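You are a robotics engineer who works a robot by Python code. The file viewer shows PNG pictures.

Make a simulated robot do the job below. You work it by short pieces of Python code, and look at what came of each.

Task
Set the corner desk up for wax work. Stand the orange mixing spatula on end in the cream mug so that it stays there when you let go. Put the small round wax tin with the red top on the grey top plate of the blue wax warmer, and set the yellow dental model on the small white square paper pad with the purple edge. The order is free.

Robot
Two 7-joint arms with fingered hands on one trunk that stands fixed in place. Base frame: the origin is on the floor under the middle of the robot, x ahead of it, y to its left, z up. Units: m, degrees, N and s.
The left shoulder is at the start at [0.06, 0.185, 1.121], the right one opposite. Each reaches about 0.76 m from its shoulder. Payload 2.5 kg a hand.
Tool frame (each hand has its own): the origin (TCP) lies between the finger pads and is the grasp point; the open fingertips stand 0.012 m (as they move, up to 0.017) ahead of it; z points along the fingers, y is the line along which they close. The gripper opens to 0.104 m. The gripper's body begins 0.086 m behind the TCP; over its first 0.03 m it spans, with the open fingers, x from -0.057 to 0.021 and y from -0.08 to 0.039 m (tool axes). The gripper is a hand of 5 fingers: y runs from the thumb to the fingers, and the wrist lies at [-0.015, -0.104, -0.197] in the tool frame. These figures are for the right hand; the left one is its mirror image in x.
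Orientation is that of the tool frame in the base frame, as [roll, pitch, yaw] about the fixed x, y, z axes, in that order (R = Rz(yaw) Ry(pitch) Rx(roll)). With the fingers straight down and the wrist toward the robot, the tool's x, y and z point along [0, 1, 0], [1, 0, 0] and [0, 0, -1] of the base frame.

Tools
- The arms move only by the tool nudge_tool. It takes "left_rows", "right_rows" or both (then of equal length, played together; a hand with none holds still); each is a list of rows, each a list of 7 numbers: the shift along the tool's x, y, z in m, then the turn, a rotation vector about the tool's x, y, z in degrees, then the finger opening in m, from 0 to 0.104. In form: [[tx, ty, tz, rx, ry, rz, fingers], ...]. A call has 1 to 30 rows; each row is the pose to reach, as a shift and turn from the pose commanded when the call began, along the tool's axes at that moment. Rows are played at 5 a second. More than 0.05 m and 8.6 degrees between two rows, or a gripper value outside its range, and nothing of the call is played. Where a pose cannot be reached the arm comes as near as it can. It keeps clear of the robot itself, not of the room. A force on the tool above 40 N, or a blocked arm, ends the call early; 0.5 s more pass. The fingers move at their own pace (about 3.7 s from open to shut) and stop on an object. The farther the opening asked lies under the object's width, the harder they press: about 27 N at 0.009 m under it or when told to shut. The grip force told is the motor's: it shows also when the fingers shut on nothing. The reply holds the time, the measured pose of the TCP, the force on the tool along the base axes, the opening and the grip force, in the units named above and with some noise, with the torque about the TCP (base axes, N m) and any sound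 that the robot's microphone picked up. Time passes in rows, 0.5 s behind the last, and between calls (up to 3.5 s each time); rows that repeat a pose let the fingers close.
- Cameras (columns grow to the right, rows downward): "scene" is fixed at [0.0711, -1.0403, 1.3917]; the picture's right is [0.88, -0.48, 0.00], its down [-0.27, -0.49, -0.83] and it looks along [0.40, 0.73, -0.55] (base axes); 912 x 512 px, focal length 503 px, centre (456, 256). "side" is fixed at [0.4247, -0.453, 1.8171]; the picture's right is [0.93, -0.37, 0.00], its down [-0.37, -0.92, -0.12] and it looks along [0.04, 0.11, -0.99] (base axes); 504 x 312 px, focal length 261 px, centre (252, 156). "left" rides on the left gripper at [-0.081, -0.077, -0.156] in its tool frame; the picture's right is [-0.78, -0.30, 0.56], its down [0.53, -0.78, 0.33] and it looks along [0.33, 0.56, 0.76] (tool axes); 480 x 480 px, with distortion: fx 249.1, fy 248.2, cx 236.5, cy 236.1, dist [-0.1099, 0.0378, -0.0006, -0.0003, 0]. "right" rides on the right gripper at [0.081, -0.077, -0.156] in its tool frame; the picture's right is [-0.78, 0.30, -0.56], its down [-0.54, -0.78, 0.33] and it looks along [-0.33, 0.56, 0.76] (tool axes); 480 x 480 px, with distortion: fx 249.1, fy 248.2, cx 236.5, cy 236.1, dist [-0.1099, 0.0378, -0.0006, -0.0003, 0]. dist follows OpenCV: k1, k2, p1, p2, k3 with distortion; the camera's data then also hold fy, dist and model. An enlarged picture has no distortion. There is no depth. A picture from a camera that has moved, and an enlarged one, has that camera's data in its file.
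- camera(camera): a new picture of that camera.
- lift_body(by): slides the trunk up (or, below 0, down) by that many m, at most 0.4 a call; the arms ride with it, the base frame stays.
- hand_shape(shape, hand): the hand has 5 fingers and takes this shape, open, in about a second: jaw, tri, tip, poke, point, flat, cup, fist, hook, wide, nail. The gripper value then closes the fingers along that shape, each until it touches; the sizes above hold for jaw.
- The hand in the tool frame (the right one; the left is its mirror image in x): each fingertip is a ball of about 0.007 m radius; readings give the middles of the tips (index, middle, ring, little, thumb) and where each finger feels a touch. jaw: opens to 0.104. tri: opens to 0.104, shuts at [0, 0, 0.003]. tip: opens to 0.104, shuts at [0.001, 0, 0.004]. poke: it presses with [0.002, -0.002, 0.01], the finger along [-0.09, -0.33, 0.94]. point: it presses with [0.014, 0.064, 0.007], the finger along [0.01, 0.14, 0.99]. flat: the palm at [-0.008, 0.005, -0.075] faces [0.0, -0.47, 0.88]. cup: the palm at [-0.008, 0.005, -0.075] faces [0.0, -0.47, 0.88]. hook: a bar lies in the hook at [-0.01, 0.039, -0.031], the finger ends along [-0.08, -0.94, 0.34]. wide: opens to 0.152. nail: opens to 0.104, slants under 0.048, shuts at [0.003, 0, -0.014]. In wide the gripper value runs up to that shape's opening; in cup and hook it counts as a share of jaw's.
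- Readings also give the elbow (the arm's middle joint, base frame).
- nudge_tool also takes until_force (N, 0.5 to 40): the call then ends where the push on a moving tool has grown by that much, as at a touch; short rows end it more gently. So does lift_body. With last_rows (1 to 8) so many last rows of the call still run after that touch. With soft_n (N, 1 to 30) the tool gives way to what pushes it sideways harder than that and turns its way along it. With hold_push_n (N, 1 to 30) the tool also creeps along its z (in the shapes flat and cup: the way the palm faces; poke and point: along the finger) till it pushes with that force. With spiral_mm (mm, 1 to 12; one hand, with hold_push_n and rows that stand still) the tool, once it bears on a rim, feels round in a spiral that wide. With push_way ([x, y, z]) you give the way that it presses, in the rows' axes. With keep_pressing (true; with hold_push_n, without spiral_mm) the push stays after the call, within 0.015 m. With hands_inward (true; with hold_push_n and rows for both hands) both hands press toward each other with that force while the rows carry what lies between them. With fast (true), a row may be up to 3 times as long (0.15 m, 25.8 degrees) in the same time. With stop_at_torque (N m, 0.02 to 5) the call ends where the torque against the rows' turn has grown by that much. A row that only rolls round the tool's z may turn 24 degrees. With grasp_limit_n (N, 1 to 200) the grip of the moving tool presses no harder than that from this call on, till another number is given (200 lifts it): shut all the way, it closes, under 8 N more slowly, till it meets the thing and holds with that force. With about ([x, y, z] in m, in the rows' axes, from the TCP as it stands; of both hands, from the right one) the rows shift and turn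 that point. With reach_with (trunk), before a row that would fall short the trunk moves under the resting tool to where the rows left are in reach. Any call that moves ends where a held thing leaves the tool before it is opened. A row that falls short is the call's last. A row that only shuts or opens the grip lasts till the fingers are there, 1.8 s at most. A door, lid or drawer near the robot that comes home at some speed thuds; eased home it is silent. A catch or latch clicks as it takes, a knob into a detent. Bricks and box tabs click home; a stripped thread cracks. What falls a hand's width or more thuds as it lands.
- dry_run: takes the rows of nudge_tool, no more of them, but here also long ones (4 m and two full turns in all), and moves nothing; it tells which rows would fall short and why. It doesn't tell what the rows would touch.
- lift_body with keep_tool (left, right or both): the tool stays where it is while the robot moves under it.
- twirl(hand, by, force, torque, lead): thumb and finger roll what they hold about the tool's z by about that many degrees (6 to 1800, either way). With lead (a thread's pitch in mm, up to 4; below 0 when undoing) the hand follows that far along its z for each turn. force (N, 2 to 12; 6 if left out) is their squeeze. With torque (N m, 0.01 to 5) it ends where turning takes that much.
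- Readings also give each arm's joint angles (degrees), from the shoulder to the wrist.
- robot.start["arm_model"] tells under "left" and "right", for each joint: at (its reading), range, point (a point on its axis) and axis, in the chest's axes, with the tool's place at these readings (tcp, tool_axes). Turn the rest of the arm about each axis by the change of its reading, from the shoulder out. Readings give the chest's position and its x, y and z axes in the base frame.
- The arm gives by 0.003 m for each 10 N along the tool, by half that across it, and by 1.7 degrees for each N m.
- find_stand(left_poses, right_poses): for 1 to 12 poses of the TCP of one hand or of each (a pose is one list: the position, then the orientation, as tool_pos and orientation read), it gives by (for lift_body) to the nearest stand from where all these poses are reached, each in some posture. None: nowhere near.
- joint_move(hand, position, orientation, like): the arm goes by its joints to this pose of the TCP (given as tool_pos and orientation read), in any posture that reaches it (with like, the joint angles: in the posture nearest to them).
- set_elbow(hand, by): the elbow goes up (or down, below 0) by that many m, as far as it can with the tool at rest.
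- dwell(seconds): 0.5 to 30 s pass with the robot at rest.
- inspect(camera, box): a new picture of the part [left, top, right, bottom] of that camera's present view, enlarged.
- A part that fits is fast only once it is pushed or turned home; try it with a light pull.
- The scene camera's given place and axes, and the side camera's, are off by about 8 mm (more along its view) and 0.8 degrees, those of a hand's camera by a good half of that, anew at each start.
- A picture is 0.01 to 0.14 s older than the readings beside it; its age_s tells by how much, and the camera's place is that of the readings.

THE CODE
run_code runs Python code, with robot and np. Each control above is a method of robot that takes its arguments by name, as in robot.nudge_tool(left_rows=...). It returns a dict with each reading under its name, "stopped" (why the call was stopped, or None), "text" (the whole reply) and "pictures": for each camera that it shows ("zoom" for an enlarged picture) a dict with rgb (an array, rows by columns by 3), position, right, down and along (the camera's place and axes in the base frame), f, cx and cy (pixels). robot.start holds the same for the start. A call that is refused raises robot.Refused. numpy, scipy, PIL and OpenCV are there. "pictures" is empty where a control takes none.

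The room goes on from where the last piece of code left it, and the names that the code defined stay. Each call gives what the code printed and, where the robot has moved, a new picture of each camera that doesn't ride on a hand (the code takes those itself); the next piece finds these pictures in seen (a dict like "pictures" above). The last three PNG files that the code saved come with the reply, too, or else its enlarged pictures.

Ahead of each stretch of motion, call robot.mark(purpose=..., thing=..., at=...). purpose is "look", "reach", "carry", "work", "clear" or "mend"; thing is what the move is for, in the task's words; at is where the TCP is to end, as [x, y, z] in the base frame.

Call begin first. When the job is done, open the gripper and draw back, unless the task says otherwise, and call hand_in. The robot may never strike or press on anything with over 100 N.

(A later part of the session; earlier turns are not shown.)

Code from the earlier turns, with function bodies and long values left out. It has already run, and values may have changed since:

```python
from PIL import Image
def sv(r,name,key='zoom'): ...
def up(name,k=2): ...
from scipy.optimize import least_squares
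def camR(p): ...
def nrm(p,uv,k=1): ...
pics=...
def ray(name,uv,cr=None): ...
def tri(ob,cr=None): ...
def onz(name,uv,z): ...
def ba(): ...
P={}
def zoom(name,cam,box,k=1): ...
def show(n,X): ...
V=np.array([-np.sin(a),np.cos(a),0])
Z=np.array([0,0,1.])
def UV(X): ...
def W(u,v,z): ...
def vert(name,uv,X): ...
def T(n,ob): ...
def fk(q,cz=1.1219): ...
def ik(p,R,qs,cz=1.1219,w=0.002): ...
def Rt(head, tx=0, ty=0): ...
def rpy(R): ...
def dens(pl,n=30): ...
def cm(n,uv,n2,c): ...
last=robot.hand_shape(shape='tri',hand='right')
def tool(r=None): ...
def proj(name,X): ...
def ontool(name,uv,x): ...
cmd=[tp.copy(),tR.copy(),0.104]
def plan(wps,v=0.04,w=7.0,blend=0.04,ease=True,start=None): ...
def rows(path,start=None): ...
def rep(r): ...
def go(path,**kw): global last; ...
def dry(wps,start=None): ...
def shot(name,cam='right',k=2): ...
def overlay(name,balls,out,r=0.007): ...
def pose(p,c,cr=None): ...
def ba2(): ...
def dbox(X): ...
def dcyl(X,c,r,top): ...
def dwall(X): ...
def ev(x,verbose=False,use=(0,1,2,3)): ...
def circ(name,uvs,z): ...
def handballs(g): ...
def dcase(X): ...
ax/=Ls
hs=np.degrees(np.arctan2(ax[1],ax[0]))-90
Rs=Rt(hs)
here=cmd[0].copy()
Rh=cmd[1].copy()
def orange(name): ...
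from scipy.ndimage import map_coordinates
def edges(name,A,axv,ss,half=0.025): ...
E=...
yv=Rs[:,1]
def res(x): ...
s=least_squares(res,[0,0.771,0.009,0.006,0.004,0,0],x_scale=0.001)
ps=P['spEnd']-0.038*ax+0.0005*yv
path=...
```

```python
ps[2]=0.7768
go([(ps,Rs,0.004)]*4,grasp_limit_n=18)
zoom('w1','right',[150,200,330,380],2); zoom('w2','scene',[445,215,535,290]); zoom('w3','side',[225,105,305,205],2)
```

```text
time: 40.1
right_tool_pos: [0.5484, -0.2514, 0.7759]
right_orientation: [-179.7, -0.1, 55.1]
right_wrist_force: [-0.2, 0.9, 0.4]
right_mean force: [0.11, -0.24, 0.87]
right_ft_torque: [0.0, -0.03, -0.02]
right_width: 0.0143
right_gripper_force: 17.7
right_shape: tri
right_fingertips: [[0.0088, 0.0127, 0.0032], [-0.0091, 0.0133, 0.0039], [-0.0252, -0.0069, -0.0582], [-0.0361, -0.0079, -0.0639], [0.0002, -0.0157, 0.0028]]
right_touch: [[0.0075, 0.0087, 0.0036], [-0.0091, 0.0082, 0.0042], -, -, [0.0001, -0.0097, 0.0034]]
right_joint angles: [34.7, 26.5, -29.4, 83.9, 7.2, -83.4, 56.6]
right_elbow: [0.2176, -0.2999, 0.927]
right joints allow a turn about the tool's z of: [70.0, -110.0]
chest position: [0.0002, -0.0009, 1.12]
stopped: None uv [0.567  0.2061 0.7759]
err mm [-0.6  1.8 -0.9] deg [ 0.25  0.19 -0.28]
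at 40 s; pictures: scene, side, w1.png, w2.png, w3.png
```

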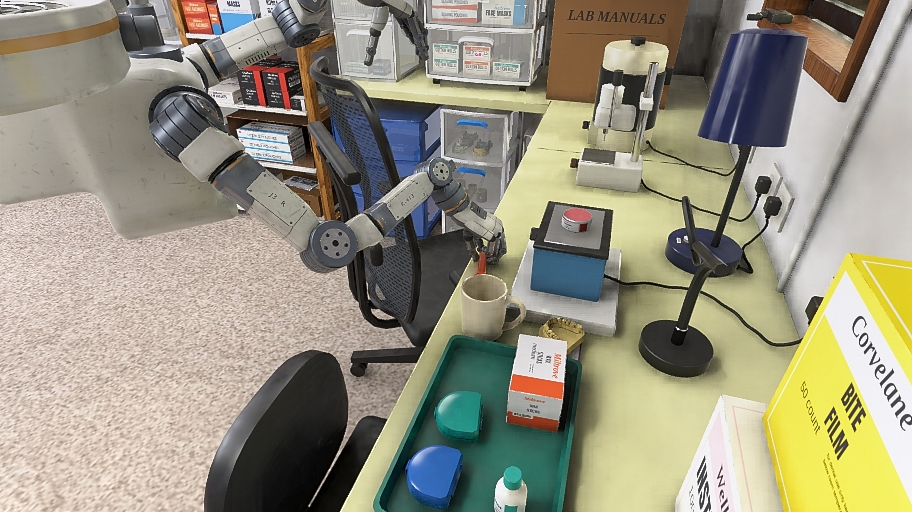

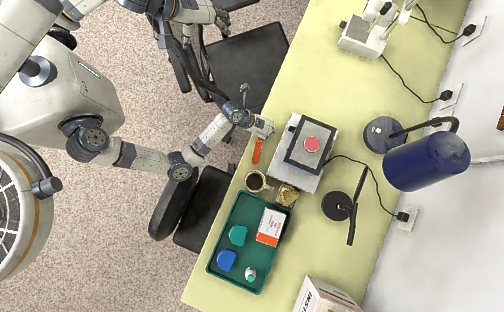

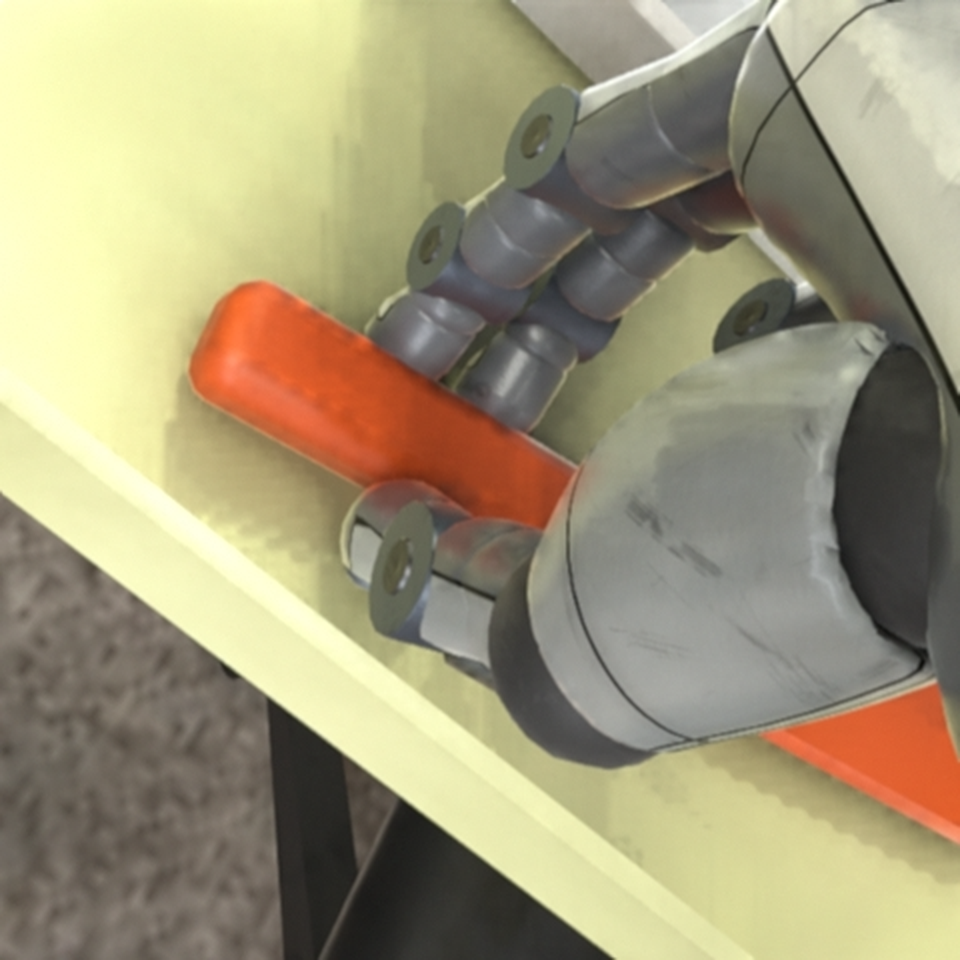

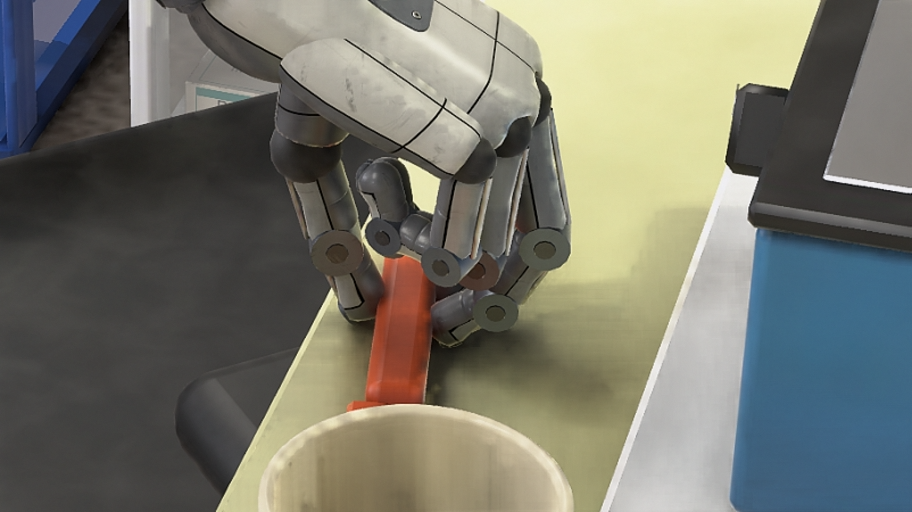

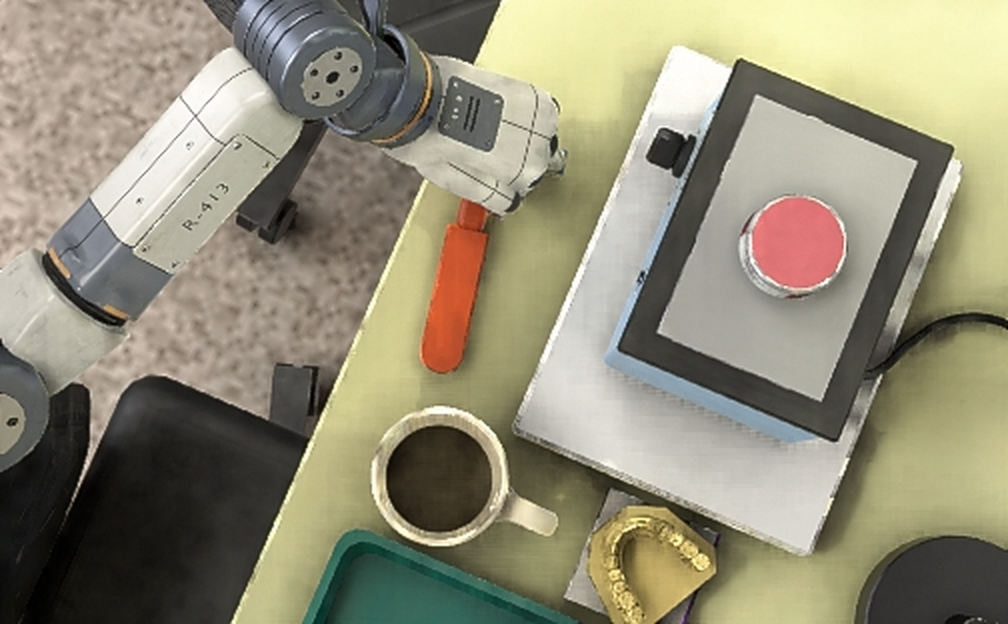

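```python
tp,tR=tool(); tipw=onz('w3',(437,373),0.768); tipt=tR.T@(tipw-tp); print(tipt)
mugc,rm=circ('w3',[(371,475),(509,475),(440,406),(440,546)],0.857); show('mug',mugc); print(rm)
Rg=Rt(-50,0,74)
t0=cmd[0]+cmd[1]@tipt
st=[t0,cmd[1],0.004]
tpath=plan([(t0+[0,0,0.035]+0.004*V,Rt(hs,0,2),0.004,0.016),(np.r_[t0[:2],0.895]+0.015*V,Rt(-45,0,50),0.004),(np.r_[mugc[:2],0.885],Rg,0.004)],v=0.025,w=6.0,blend=0.035,start=st)
path=[(p-R@tipt,R,g) for p,R,g in tpath]
q=np.array(last['right_joint angles']); prev=cmd[0]
for (p,R,g),(t,_,_) in zip(path,tpath):
    q,e,er=ik(p,R,q); print(UV(t).round(3),UV(p).round(3),round(np.linalg.norm(p-prev),3),'wrist',fk(q)[2][5].round(2),'cam',(p+R@[0.081,-0.077,-0.156]).round(2),'elb',fk(q)[2][3].round(2)); prev=p
t=dry(path); print(t)
if 'every row' in t:
    robot.mark(purpose='carry',thing='orange mixing spatula',at=[float(x) for x in (np.r_[mugc[:2],0.77]-Rg@tipt)])
    go(path)
    shot('x0'); zoom('x2','scene',[400,150,600,350]); zoom('x3','side',[215,130,305,215],2)
```

```text
[-0.15085003 -0.00055664  0.00763975]
mug [ 0.4377 -0.4375  0.857 ] uv [ 0.6188 -0.0041  0.857 ]
0.0403503743255766
[0.594 0.057 0.773] [0.569 0.206 0.781] 0.004 wrist [ 0.45 -0.21  0.98] cam [ 0.53 -0.14  0.94] elb [ 0.21 -0.3   0.93]
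[0.594 0.058 0.785] [0.569 0.207 0.795] 0.013 wrist [ 0.45 -0.21  0.99] cam [ 0.53 -0.14  0.95] elb [ 0.22 -0.3   0.93]
[0.594 0.06  0.799] [0.57  0.208 0.814] 0.02 wrist [ 0.45 -0.21  1.01] cam [ 0.53 -0.15  0.97] elb [ 0.22 -0.3   0.94]
[0.594 0.061 0.811] [0.571 0.209 0.836] 0.022 wrist [ 0.45 -0.22  1.03] cam [ 0.53 -0.16  1.  ] elb [ 0.22 -0.31  0.94]
[0.594 0.063 0.823] [0.574 0.207 0.861] 0.025 wrist [ 0.44 -0.24  1.05] cam [ 0.52 -0.17  1.03] elb [ 0.21 -0.32  0.94]
[0.594 0.064 0.833] [0.577 0.205 0.886] 0.025 wrist [ 0.42 -0.25  1.07] cam [ 0.51 -0.19  1.06] elb [ 0.21 -0.32  0.94]
[0.594 0.065 0.844] [0.581 0.2   0.91 ] 0.025 wrist [ 0.41 -0.27  1.08] cam [ 0.5  -0.2   1.08] elb [ 0.2  -0.33  0.94]
[0.594 0.067 0.855] [0.584 0.195 0.934] 0.025 wrist [ 0.4  -0.28  1.1 ] cam [ 0.49 -0.22  1.11] elb [ 0.2  -0.33  0.94]
[0.594 0.068 0.865] [0.587 0.188 0.957] 0.024 wrist [ 0.39 -0.3   1.11] cam [ 0.48 -0.24  1.13] elb [ 0.19 -0.34  0.94]
[0.594 0.069 0.876] [0.59  0.18  0.979] 0.024 wrist [ 0.37 -0.32  1.12] cam [ 0.46 -0.26  1.15] elb [ 0.19 -0.34  0.94]
[0.595 0.068 0.885] [0.594 0.168 0.999] 0.023 wrist [ 0.36 -0.33  1.12] cam [ 0.45 -0.28  1.17] elb [ 0.18 -0.34  0.94]
[0.597 0.062 0.891] [0.598 0.15  1.013] 0.024 wrist [ 0.34 -0.35  1.12] cam [ 0.43 -0.31  1.17] elb [ 0.17 -0.34  0.93]
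[0.602 0.049 0.892] [0.604 0.125 1.023] 0.028 wrist [ 0.32 -0.38  1.12] cam [ 0.4  -0.34  1.18] elb [ 0.15 -0.34  0.92]
[0.607 0.031 0.89 ] [0.61  0.094 1.027] 0.032 wrist [ 0.3  -0.41  1.1 ] cam [ 0.37 -0.37  1.17] elb [ 0.14 -0.33  0.91]
[0.613 0.014 0.887] [0.617 0.062 1.03 ] 0.033 wrist [ 0.27 -0.43  1.09] cam [ 0.35 -0.41  1.16] elb [ 0.13 -0.33  0.9 ]
[0.617 0.    0.886] [0.621 0.038 1.032] 0.025 wrist [ 0.25 -0.45  1.08] cam [ 0.32 -0.43  1.16] elb [ 0.12 -0.32  0.9 ]
[ 0.619 -0.004  0.885] [0.623 0.03  1.032] 0.008 wrist [ 0.25 -0.46  1.07] cam [ 0.32 -0.44  1.15] elb [ 0.12 -0.32  0.9 ]
every row is in reach
time: 43.9
right_tool_pos: [0.4637, -0.4144, 1.0326]
right_orientation: [-178.3, -73.8, 38.2]
right_wrist_force: [-0.2, -0.3, 0.3]
right_ft_torque: [-0.01, 0.0, 0.01]
right_width: 0.0122
right_gripper_force: 17.4
right_shape: tri
right_fingertips: [[0.0092, 0.0122, 0.0047], [-0.0088, 0.0128, 0.0038], [-0.0252, -0.0049, -0.0663], [-0.037, -0.005, -0.0714], [0.0002, -0.0157, 0.0028]]
right_touch: [[0.0092, 0.0075, 0.0046], [-0.0085, 0.0086, 0.0042], -, -, [-0.0009, -0.0103, 0.0031]]
right_joint angles: [8.4, 29.2, 48.7, 110.3, 62.0, -71.0, 51.2]
right_elbow: [0.1058, -0.3293, 0.897]
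right joints allow a turn about the tool's z of: [140.0, -130.0]
chest position: [0.0002, -0.0009, 1.1201]
stopped: None uv [0.6211 0.0305 1.0326]
err mm [-0.6  1.5  0.5] deg [ 0.24  0.45 -0.17]
at 44 s; pictures: scene, side, x0.png, x2.png, x3.png
```

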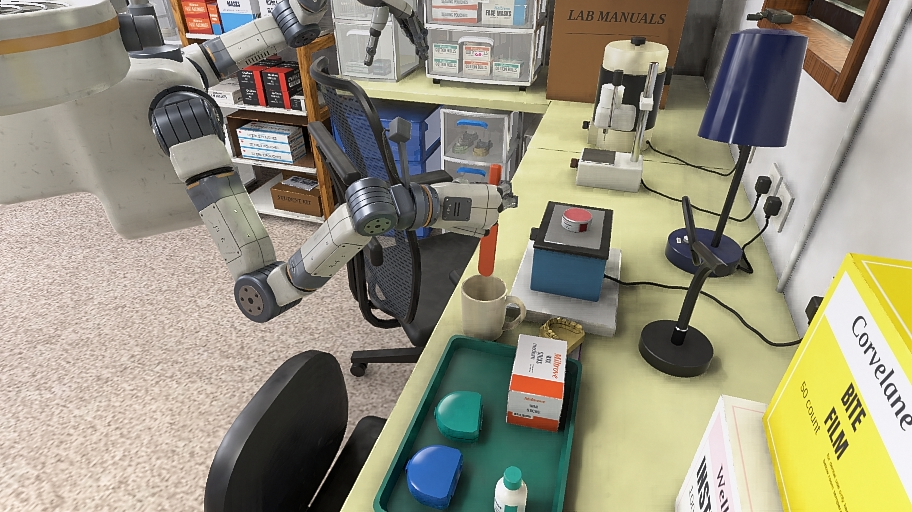

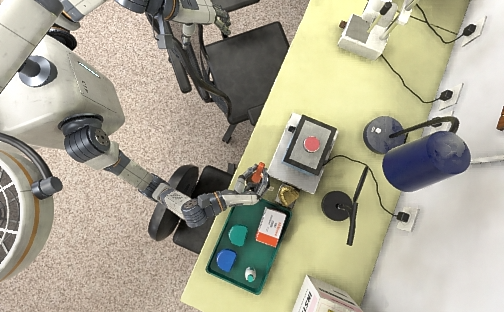

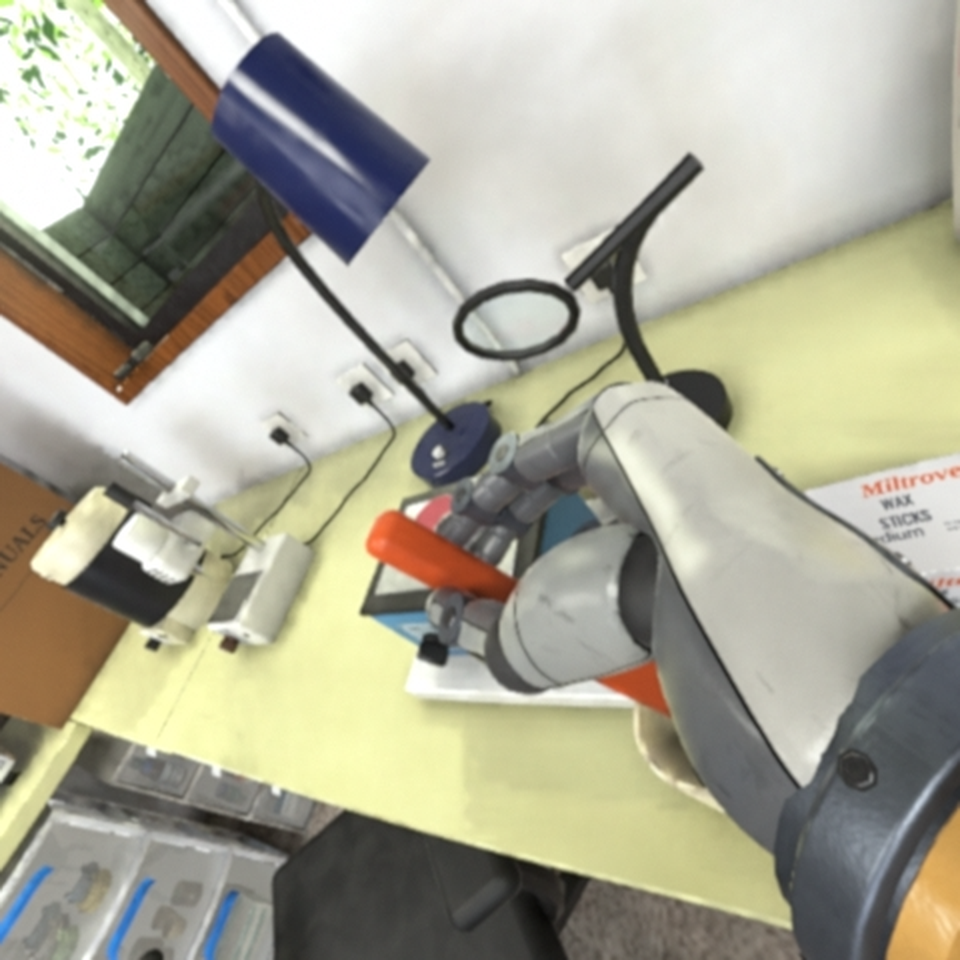

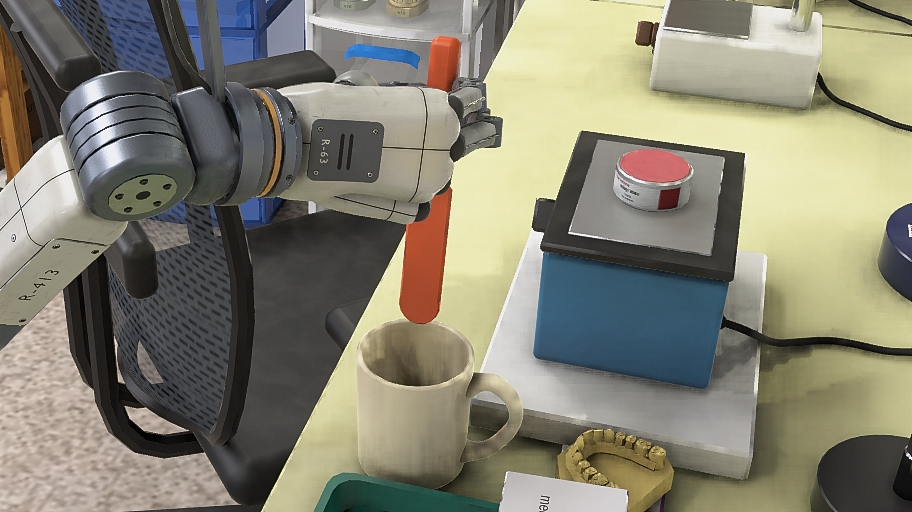

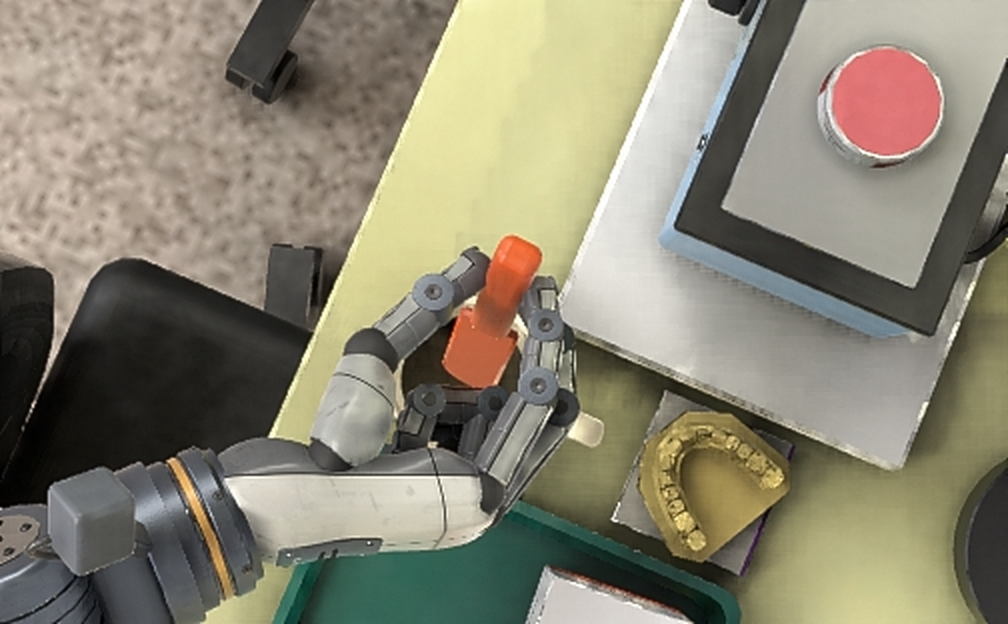

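```python
tp,tR=tool()
tipm=T('tip',{'x2':(420,323),'x3':(470,385)}); endm=T('end',{'x2':(446,40),'x3':(518,256)})
print(tR.T@(tipm-tp),tR.T@(endm-tp),np.linalg.norm(endm-tipm))
d=(endm-tipm)/np.linalg.norm(endm-tipm); print('lean',np.degrees(np.arccos(d[2])),UV(d))
Rg=Rt(-50,0,73); tipt=tR.T@(tipm-tp); d=Rg@tR.T@d
hdir=np.r_[d[:2],0]/np.linalg.norm(d[:2]); tn=np.linalg.norm(d[:2])/d[2]
off=0.0285-0.088*tn; print(off)
tipf=np.r_[mugc[:2],0.770]+off*hdir; err=tp-cmd[0]; pg=tipf-Rg@tipt-err; show('pg',pg)
print('hand to rim',min(dcyl(pg+Rg@b,mugc,0.041,0.858)-r for b,r,j in handballs(0.016)))
print(dry([(pg,Rg,0.004)]))
```

```text
tip [ 0.438 -0.443  0.887] uv [ 0.622 -0.008  0.887] [0.1, 0.1]
end [ 0.471 -0.405  1.067] uv [0.62  0.043 1.067] [0.3, 0.3]
[-0.15056938  0.00628081  0.00408092] [ 0.03630179 -0.00240328  0.00182142] 0.1870864867084479
lean 15.647212464632549 [-0.01236786  0.26942967  0.96294065]
0.002404737395721699
pg [ 0.4666 -0.4065  0.9147] uv [0.6177 0.0381 0.9147]
hand to rim 0.0163566676013397
every row is in reach
at 44 s; pictures: scene, side
```

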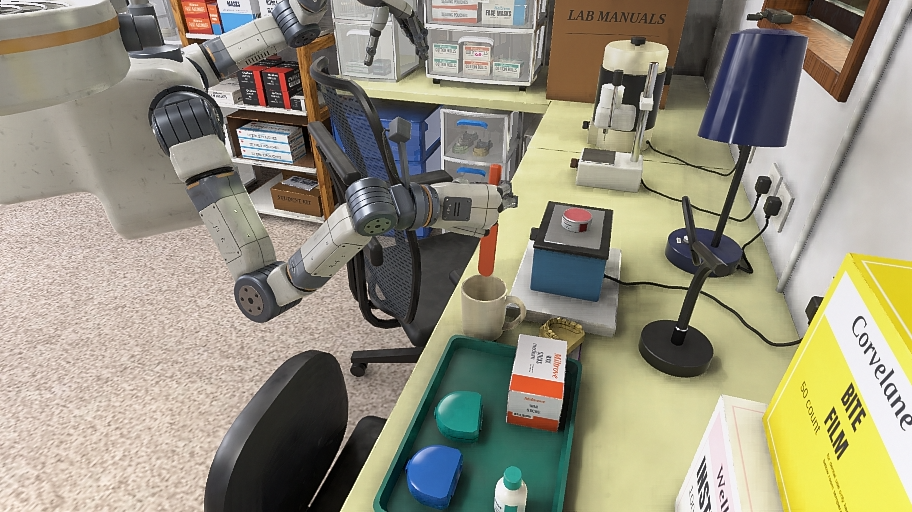

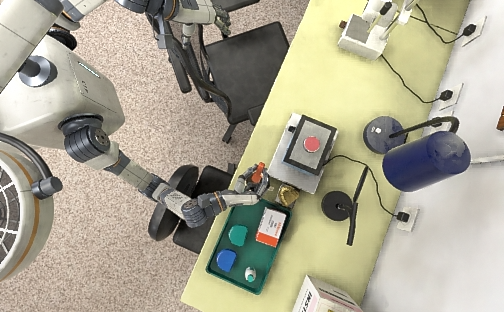

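```python
pg=pg-0.001*hdir
path=plan([(pg+[0,0,0.018],Rg,0.004)],v=0.018)
go(path)
if not last['stopped'] and np.linalg.norm(last['right_wrist_force'])<3:
    path=[(pg+[0,0,dz],Rg,0.004) for dz in [0.014,0.010,0.007,0.0045,0.0025,0.001,-0.0005,-0.002,-0.0035]]
    go(path,until_force=2.0)
shot('y0'); zoom('y2','scene',[410,200,570,350]); zoom('y3','side',[225,145,295,205],2)
```

```text
time: 45.9
right_tool_pos: [0.4651, -0.4076, 0.932]
right_orientation: [-179.4, -73.3, 39.3]
right_wrist_force: [0.0, 0.0, 1.2]
right_ft_torque: [-0.01, -0.02, -0.02]
right_width: 0.0118
right_gripper_force: 17.6
right_shape: tri
right_fingertips: [[0.0092, 0.0122, 0.0047], [-0.0088, 0.0128, 0.0038], [-0.0252, -0.0049, -0.0663], [-0.037, -0.005, -0.0714], [0.0009, -0.0149, 0.0026]]
right_touch: [[0.0088, 0.0079, 0.0038], [-0.0078, 0.0076, 0.0049], -, -, [0.0011, -0.01, 0.0029]]
right_joint angles: [1.6, 18.0, 47.9, 104.0, 65.0, -60.5, 33.6]
right_elbow: [0.0812, -0.2819, 0.8685]
right joints allow a turn about the tool's z of: [150.0, -110.0]
chest position: [0.0002, -0.0009, 1.1201]
stopped: None uv [0.6174 0.0363 0.932 ]
err mm [-0.8 -0.3 -0.7] deg [ 0.33 -0.12 -0.13]
time: 47.9
right_tool_pos: [0.4657, -0.407, 0.9172]
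right_orientation: [-179.4, -73.3, 39.3]
right_wrist_force: [0.3, -0.7, 0.4]
right_ft_torque: [-0.04, -0.01, 0.01]
right_width: 0.0118
right_gripper_force: 18.1
right_shape: tri
right_fingertips: [[0.0093, 0.013, 0.0041], [-0.0088, 0.0128, 0.0038], [-0.0252, -0.0049, -0.0663], [-0.037, -0.005, -0.0714], [0.0009, -0.0149, 0.0026]]
right_touch: [[0.0092, 0.0079, 0.0035], [-0.0081, 0.0076, 0.0027], -, -, [0.0013, -0.0094, 0.0032]]
right_joint angles: [1.1, 17.0, 47.8, 102.0, 66.2, -59.0, 30.4]
right_elbow: [0.0786, -0.2775, 0.8665]
right joints allow a turn about the tool's z of: [150.0, -100.0]
chest position: [0.0002, -0.0009, 1.1201]
stopped in row 7 (right hand): the force on the tool changed by as much as was asked; the commanded pose now lies on the row's line, as far along as the tool got
stopped: stopped in row 7 (right hand): the force on the tool changed by as much as was asked; the commanded pose now lies on the row's line, as far along as the tool got uv [0.6174 0.0372 0.9172]
err mm [-0.2  0.3  6. ] deg [ 0.33 -0.12 -0.13]
at 48 s; pictures: scene, side, y0.png, y2.png, y3.png
```

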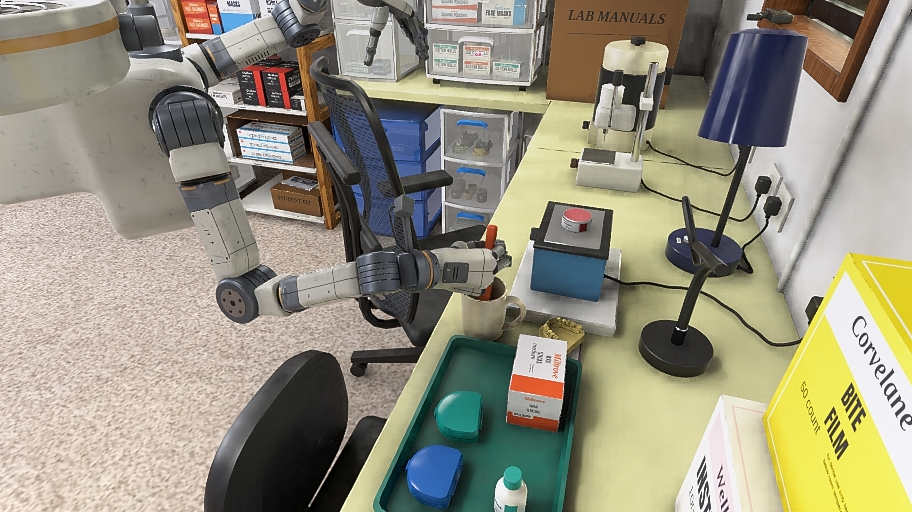

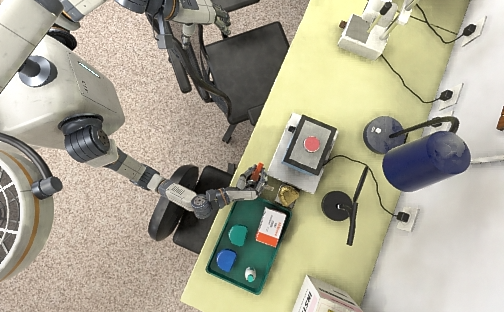

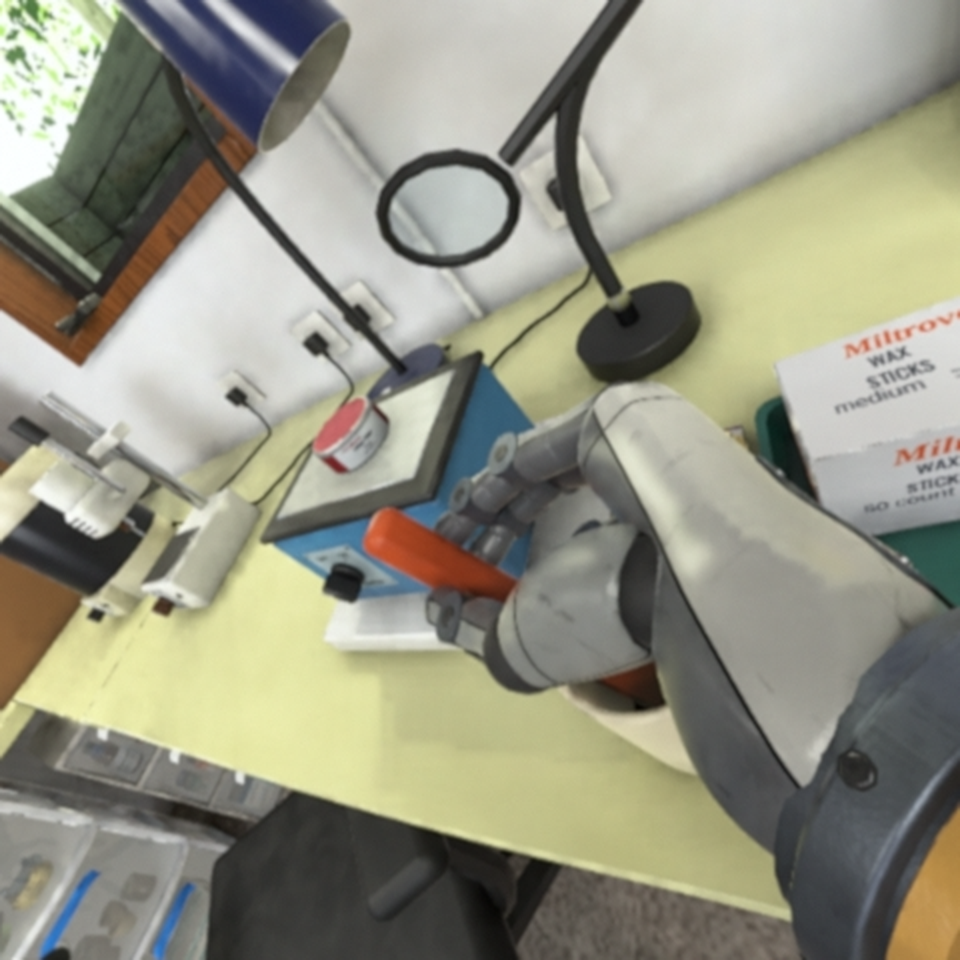

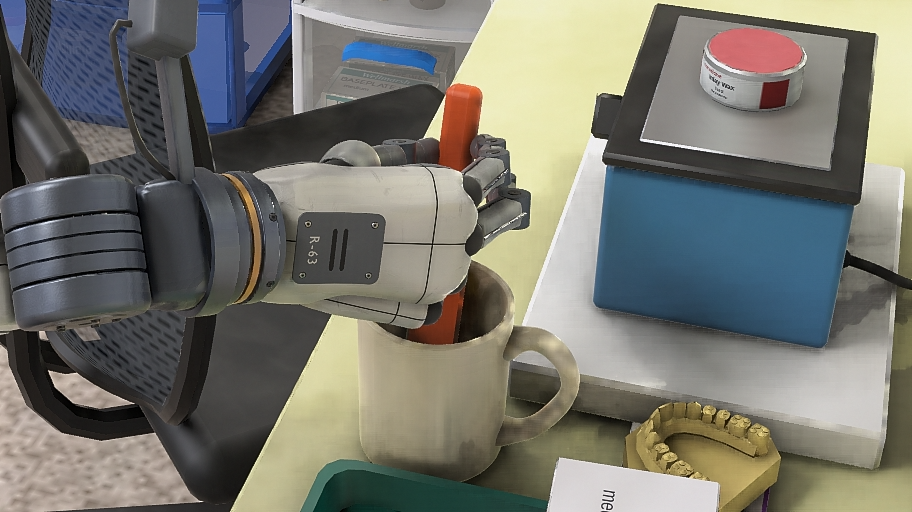

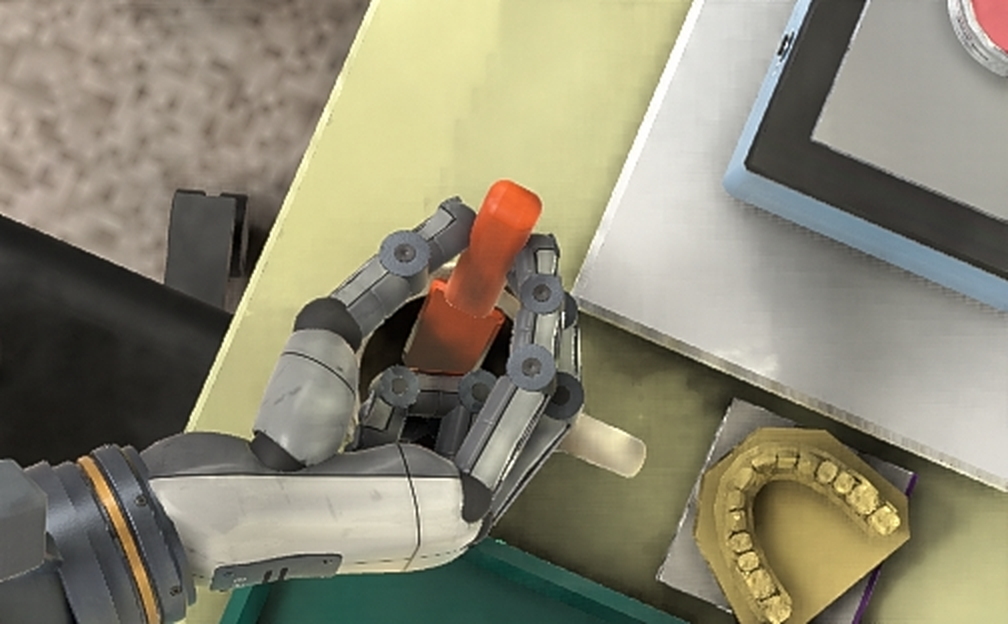

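```python
here=cmd[0].copy(); Rh=cmd[1].copy()
back=here-0.11*Rh[:,2]+np.array([0,0,0.06])-0.03*Rh[:,1]
robot.mark(purpose='clear',thing='orange mixing spatula',at=[float(x) for x in back])
go([(here,Rh,0.045)])
zoom('aa2','scene',[410,200,570,350]); zoom('aa3','side',[225,145,295,205],2)
print(back,dry([(here-0.045*Rh[:,2]+[0,0,0.01],Rh,0.06),(back,Rh,0.08)]))
```

```text
time: 49.4
right_tool_pos: [0.4657, -0.4069, 0.917]
right_orientation: [-179.0, -73.3, 39.0]
right_wrist_force: [0.6, -0.6, -0.3]
right_mean force: [0.04, -0.15, 0.15]
right_ft_torque: [-0.03, -0.01, 0.01]
right_width: 0.0458
right_gripper_force: 0.1
right_shape: tri
right_fingertips: [[0.0093, 0.0303, 0.0039], [-0.008, 0.0289, 0.0043], [-0.0255, -0.0059, -0.0564], [-0.0372, -0.0087, -0.0629], [-0.0001, -0.0306, 0.0028]]
right_joint angles: [1.1, 16.9, 47.8, 102.0, 66.2, -59.0, 30.4]
right_elbow: [0.0786, -0.2775, 0.8665]
right joints allow a turn about the tool's z of: [150.0, -100.0]
chest position: [0.0002, -0.0009, 1.1201]
stopped: None uv [0.6173 0.0373 0.917 ]
err mm [ 0.   0.1 -0.2] deg [0.09 0.07 0.08]
[ 0.36566865 -0.45159769  1.0088982 ] every row is in reach
at 49 s; pictures: scene, side, aa2.png, aa3.png
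```

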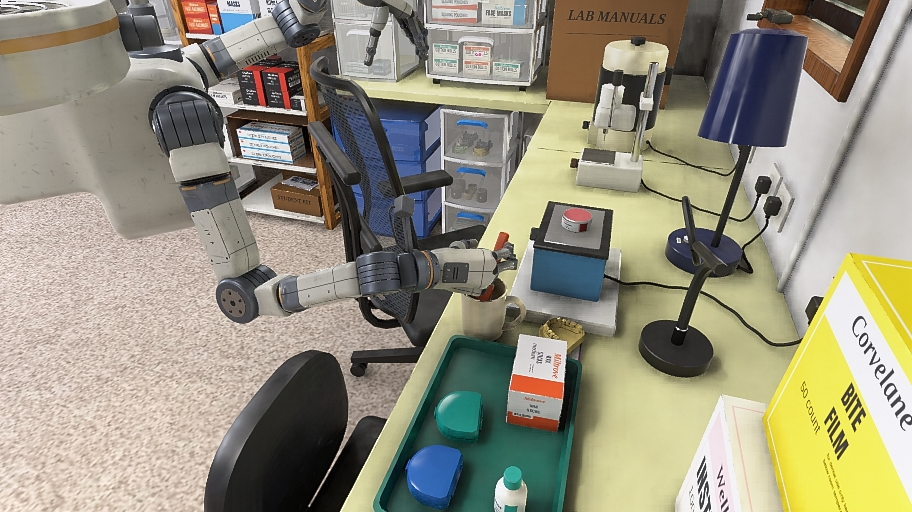

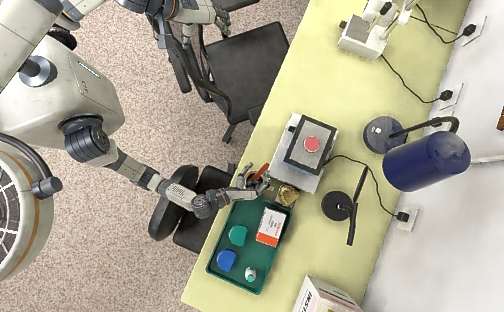

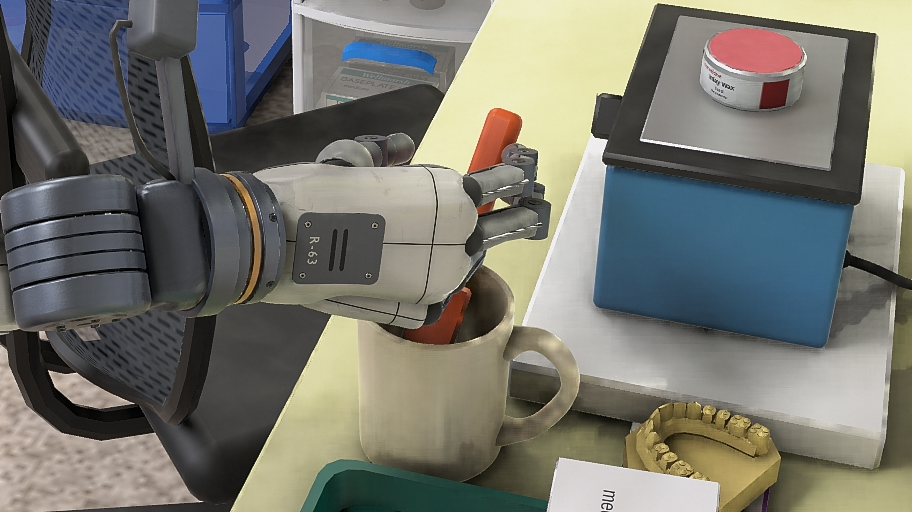

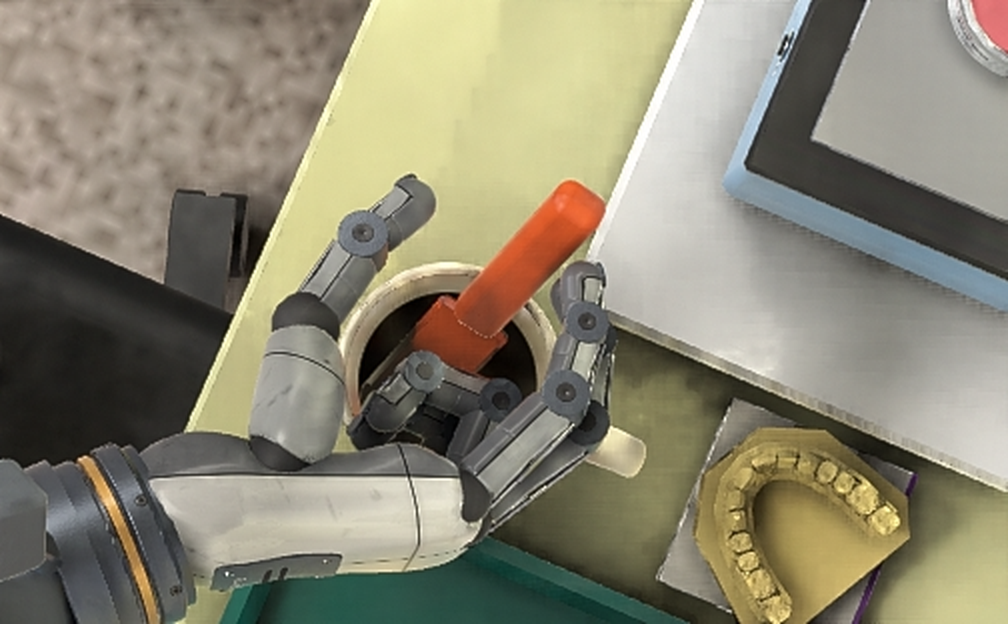

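```python
path=plan([(here-0.045*Rh[:,2]+[0,0,0.012]+0.002*Rh[:,1],Rh,0.06,0.02),(back,Rh,0.085)],v=0.028,blend=0.025)
go(path)
zoom('bb2','scene',[430,185,650,375]); zoom('bb3','side',[215,110,345,300],2); shot('bb0')
```

```text
time: 51.4
right_tool_pos: [0.3654, -0.4515, 1.0107]
right_orientation: [-179.1, -73.2, 38.9]
right_wrist_force: [0.2, -0.3, -0.6]
right_ft_torque: [-0.01, 0.02, -0.04]
right_width: 0.0842
right_gripper_force: 0.2
right_shape: tri
right_fingertips: [[0.0092, 0.0488, 0.0038], [-0.0076, 0.0494, 0.0041], [-0.0243, -0.0075, -0.0552], [-0.0364, -0.0091, -0.0618], [0.0011, -0.0512, 0.0027]]
right_joint angles: [-8.1, 27.6, 68.3, 111.9, 79.4, -75.1, 41.3]
right_elbow: [0.0363, -0.3248, 0.8906]
right joints allow a turn about the tool's z of: [140.0, -120.0]
chest position: [0.0002, -0.0009, 1.1201]
stopped: None uv [ 0.5772 -0.0649  1.0107]
err mm [-0.3  0.1  1.8] deg [ 0.    0.13 -0.11]
at 51 s; pictures: scene, side, bb2.png, bb3.png, bb0.png
```

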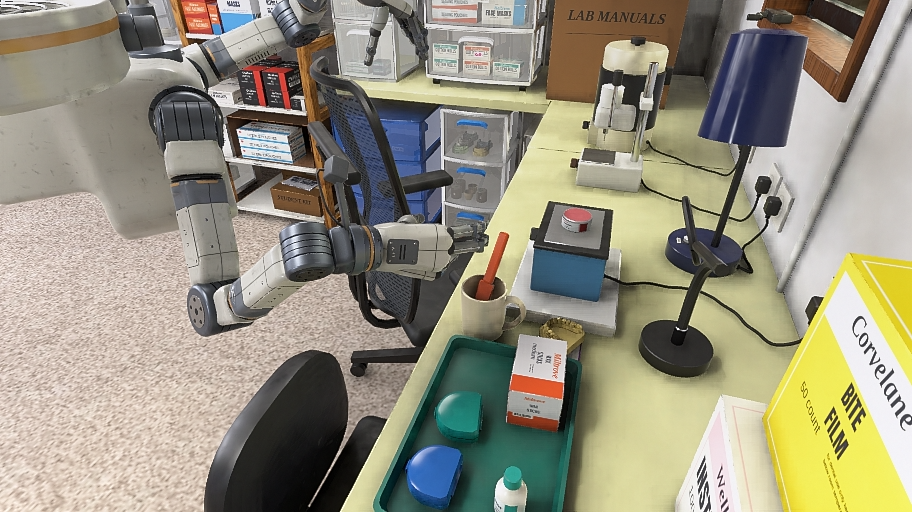

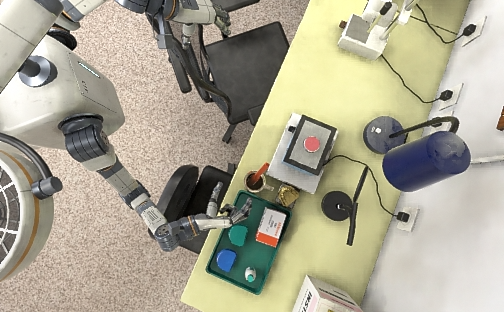

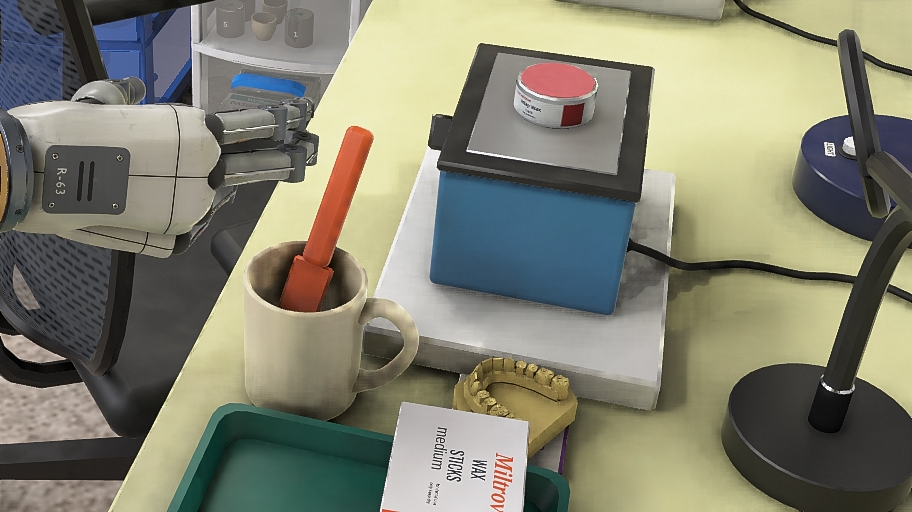

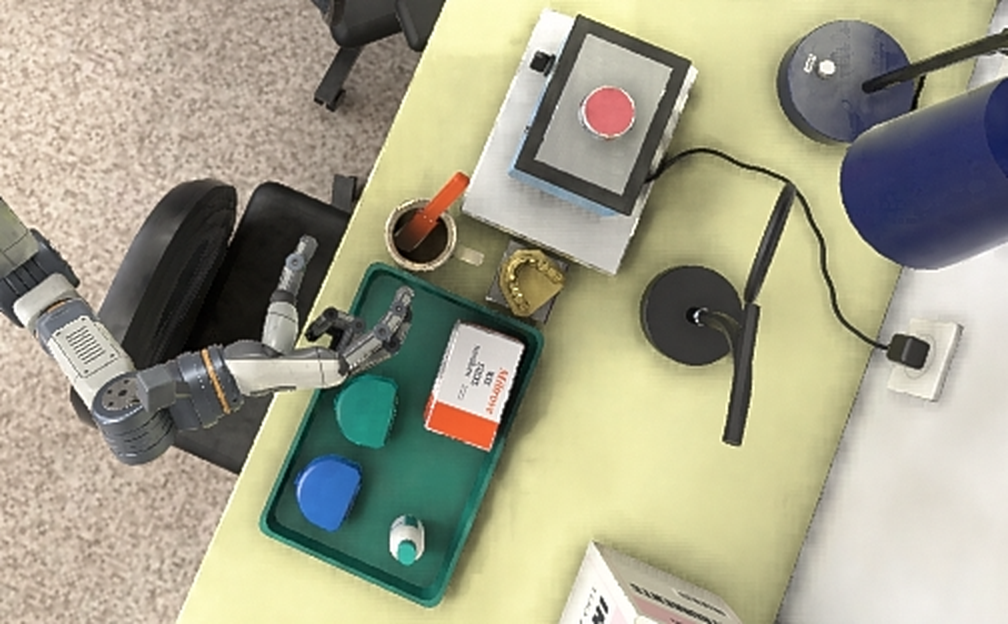

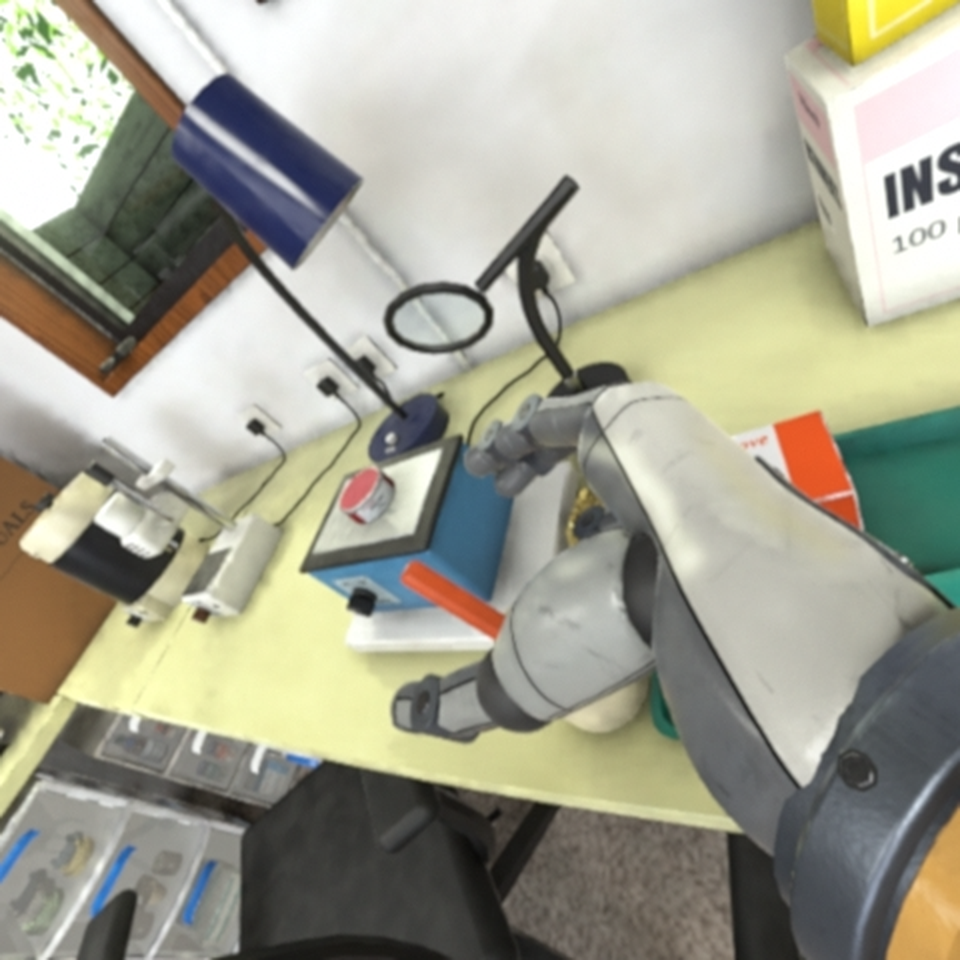

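```python
e0=T('end before',{'aa2':(504,115),'aa3':(580,201)})
e1=T('end now',{'bb2':(360,132),'bb3':(462,178),'bb0':(408,572)})
zoom('cc3','side',[225,145,295,205],2); zoom('cc2','scene',[410,200,570,350])
j=T('junction',{'bb2':(315,264),'aa3':(476,319)}); d=(e1-j)/np.linalg.norm(e1-j); print('lean',np.degrees(np.arccos(d[2]))); show('tip',e1-0.187*d)
a=np.asarray(robot.start['pictures']['scene']['rgb']).astype(float); b=np.asarray(seen['scene']['rgb']).astype(float)
Image.fromarray(np.clip(np.abs(a-b)*3,0,255).astype('uint8')).save('diff.png')
```

```text
end before [ 0.497 -0.402  0.933] uv [0.636 0.063 0.933] [0.1, 0.1]
end now [ 0.497 -0.402  0.932] uv [0.636 0.063 0.932] [0.1, 1.3, 1.3]
junction [ 0.454 -0.422  0.853] uv [0.62  0.018 0.853] [0.2, 0.2]
lean 31.122172402486918
tip [ 0.4097 -0.4432  0.7721] uv [ 0.6029 -0.0279  0.7721]
at 51 s; pictures: cc3.png, cc2.png, diff.png
```

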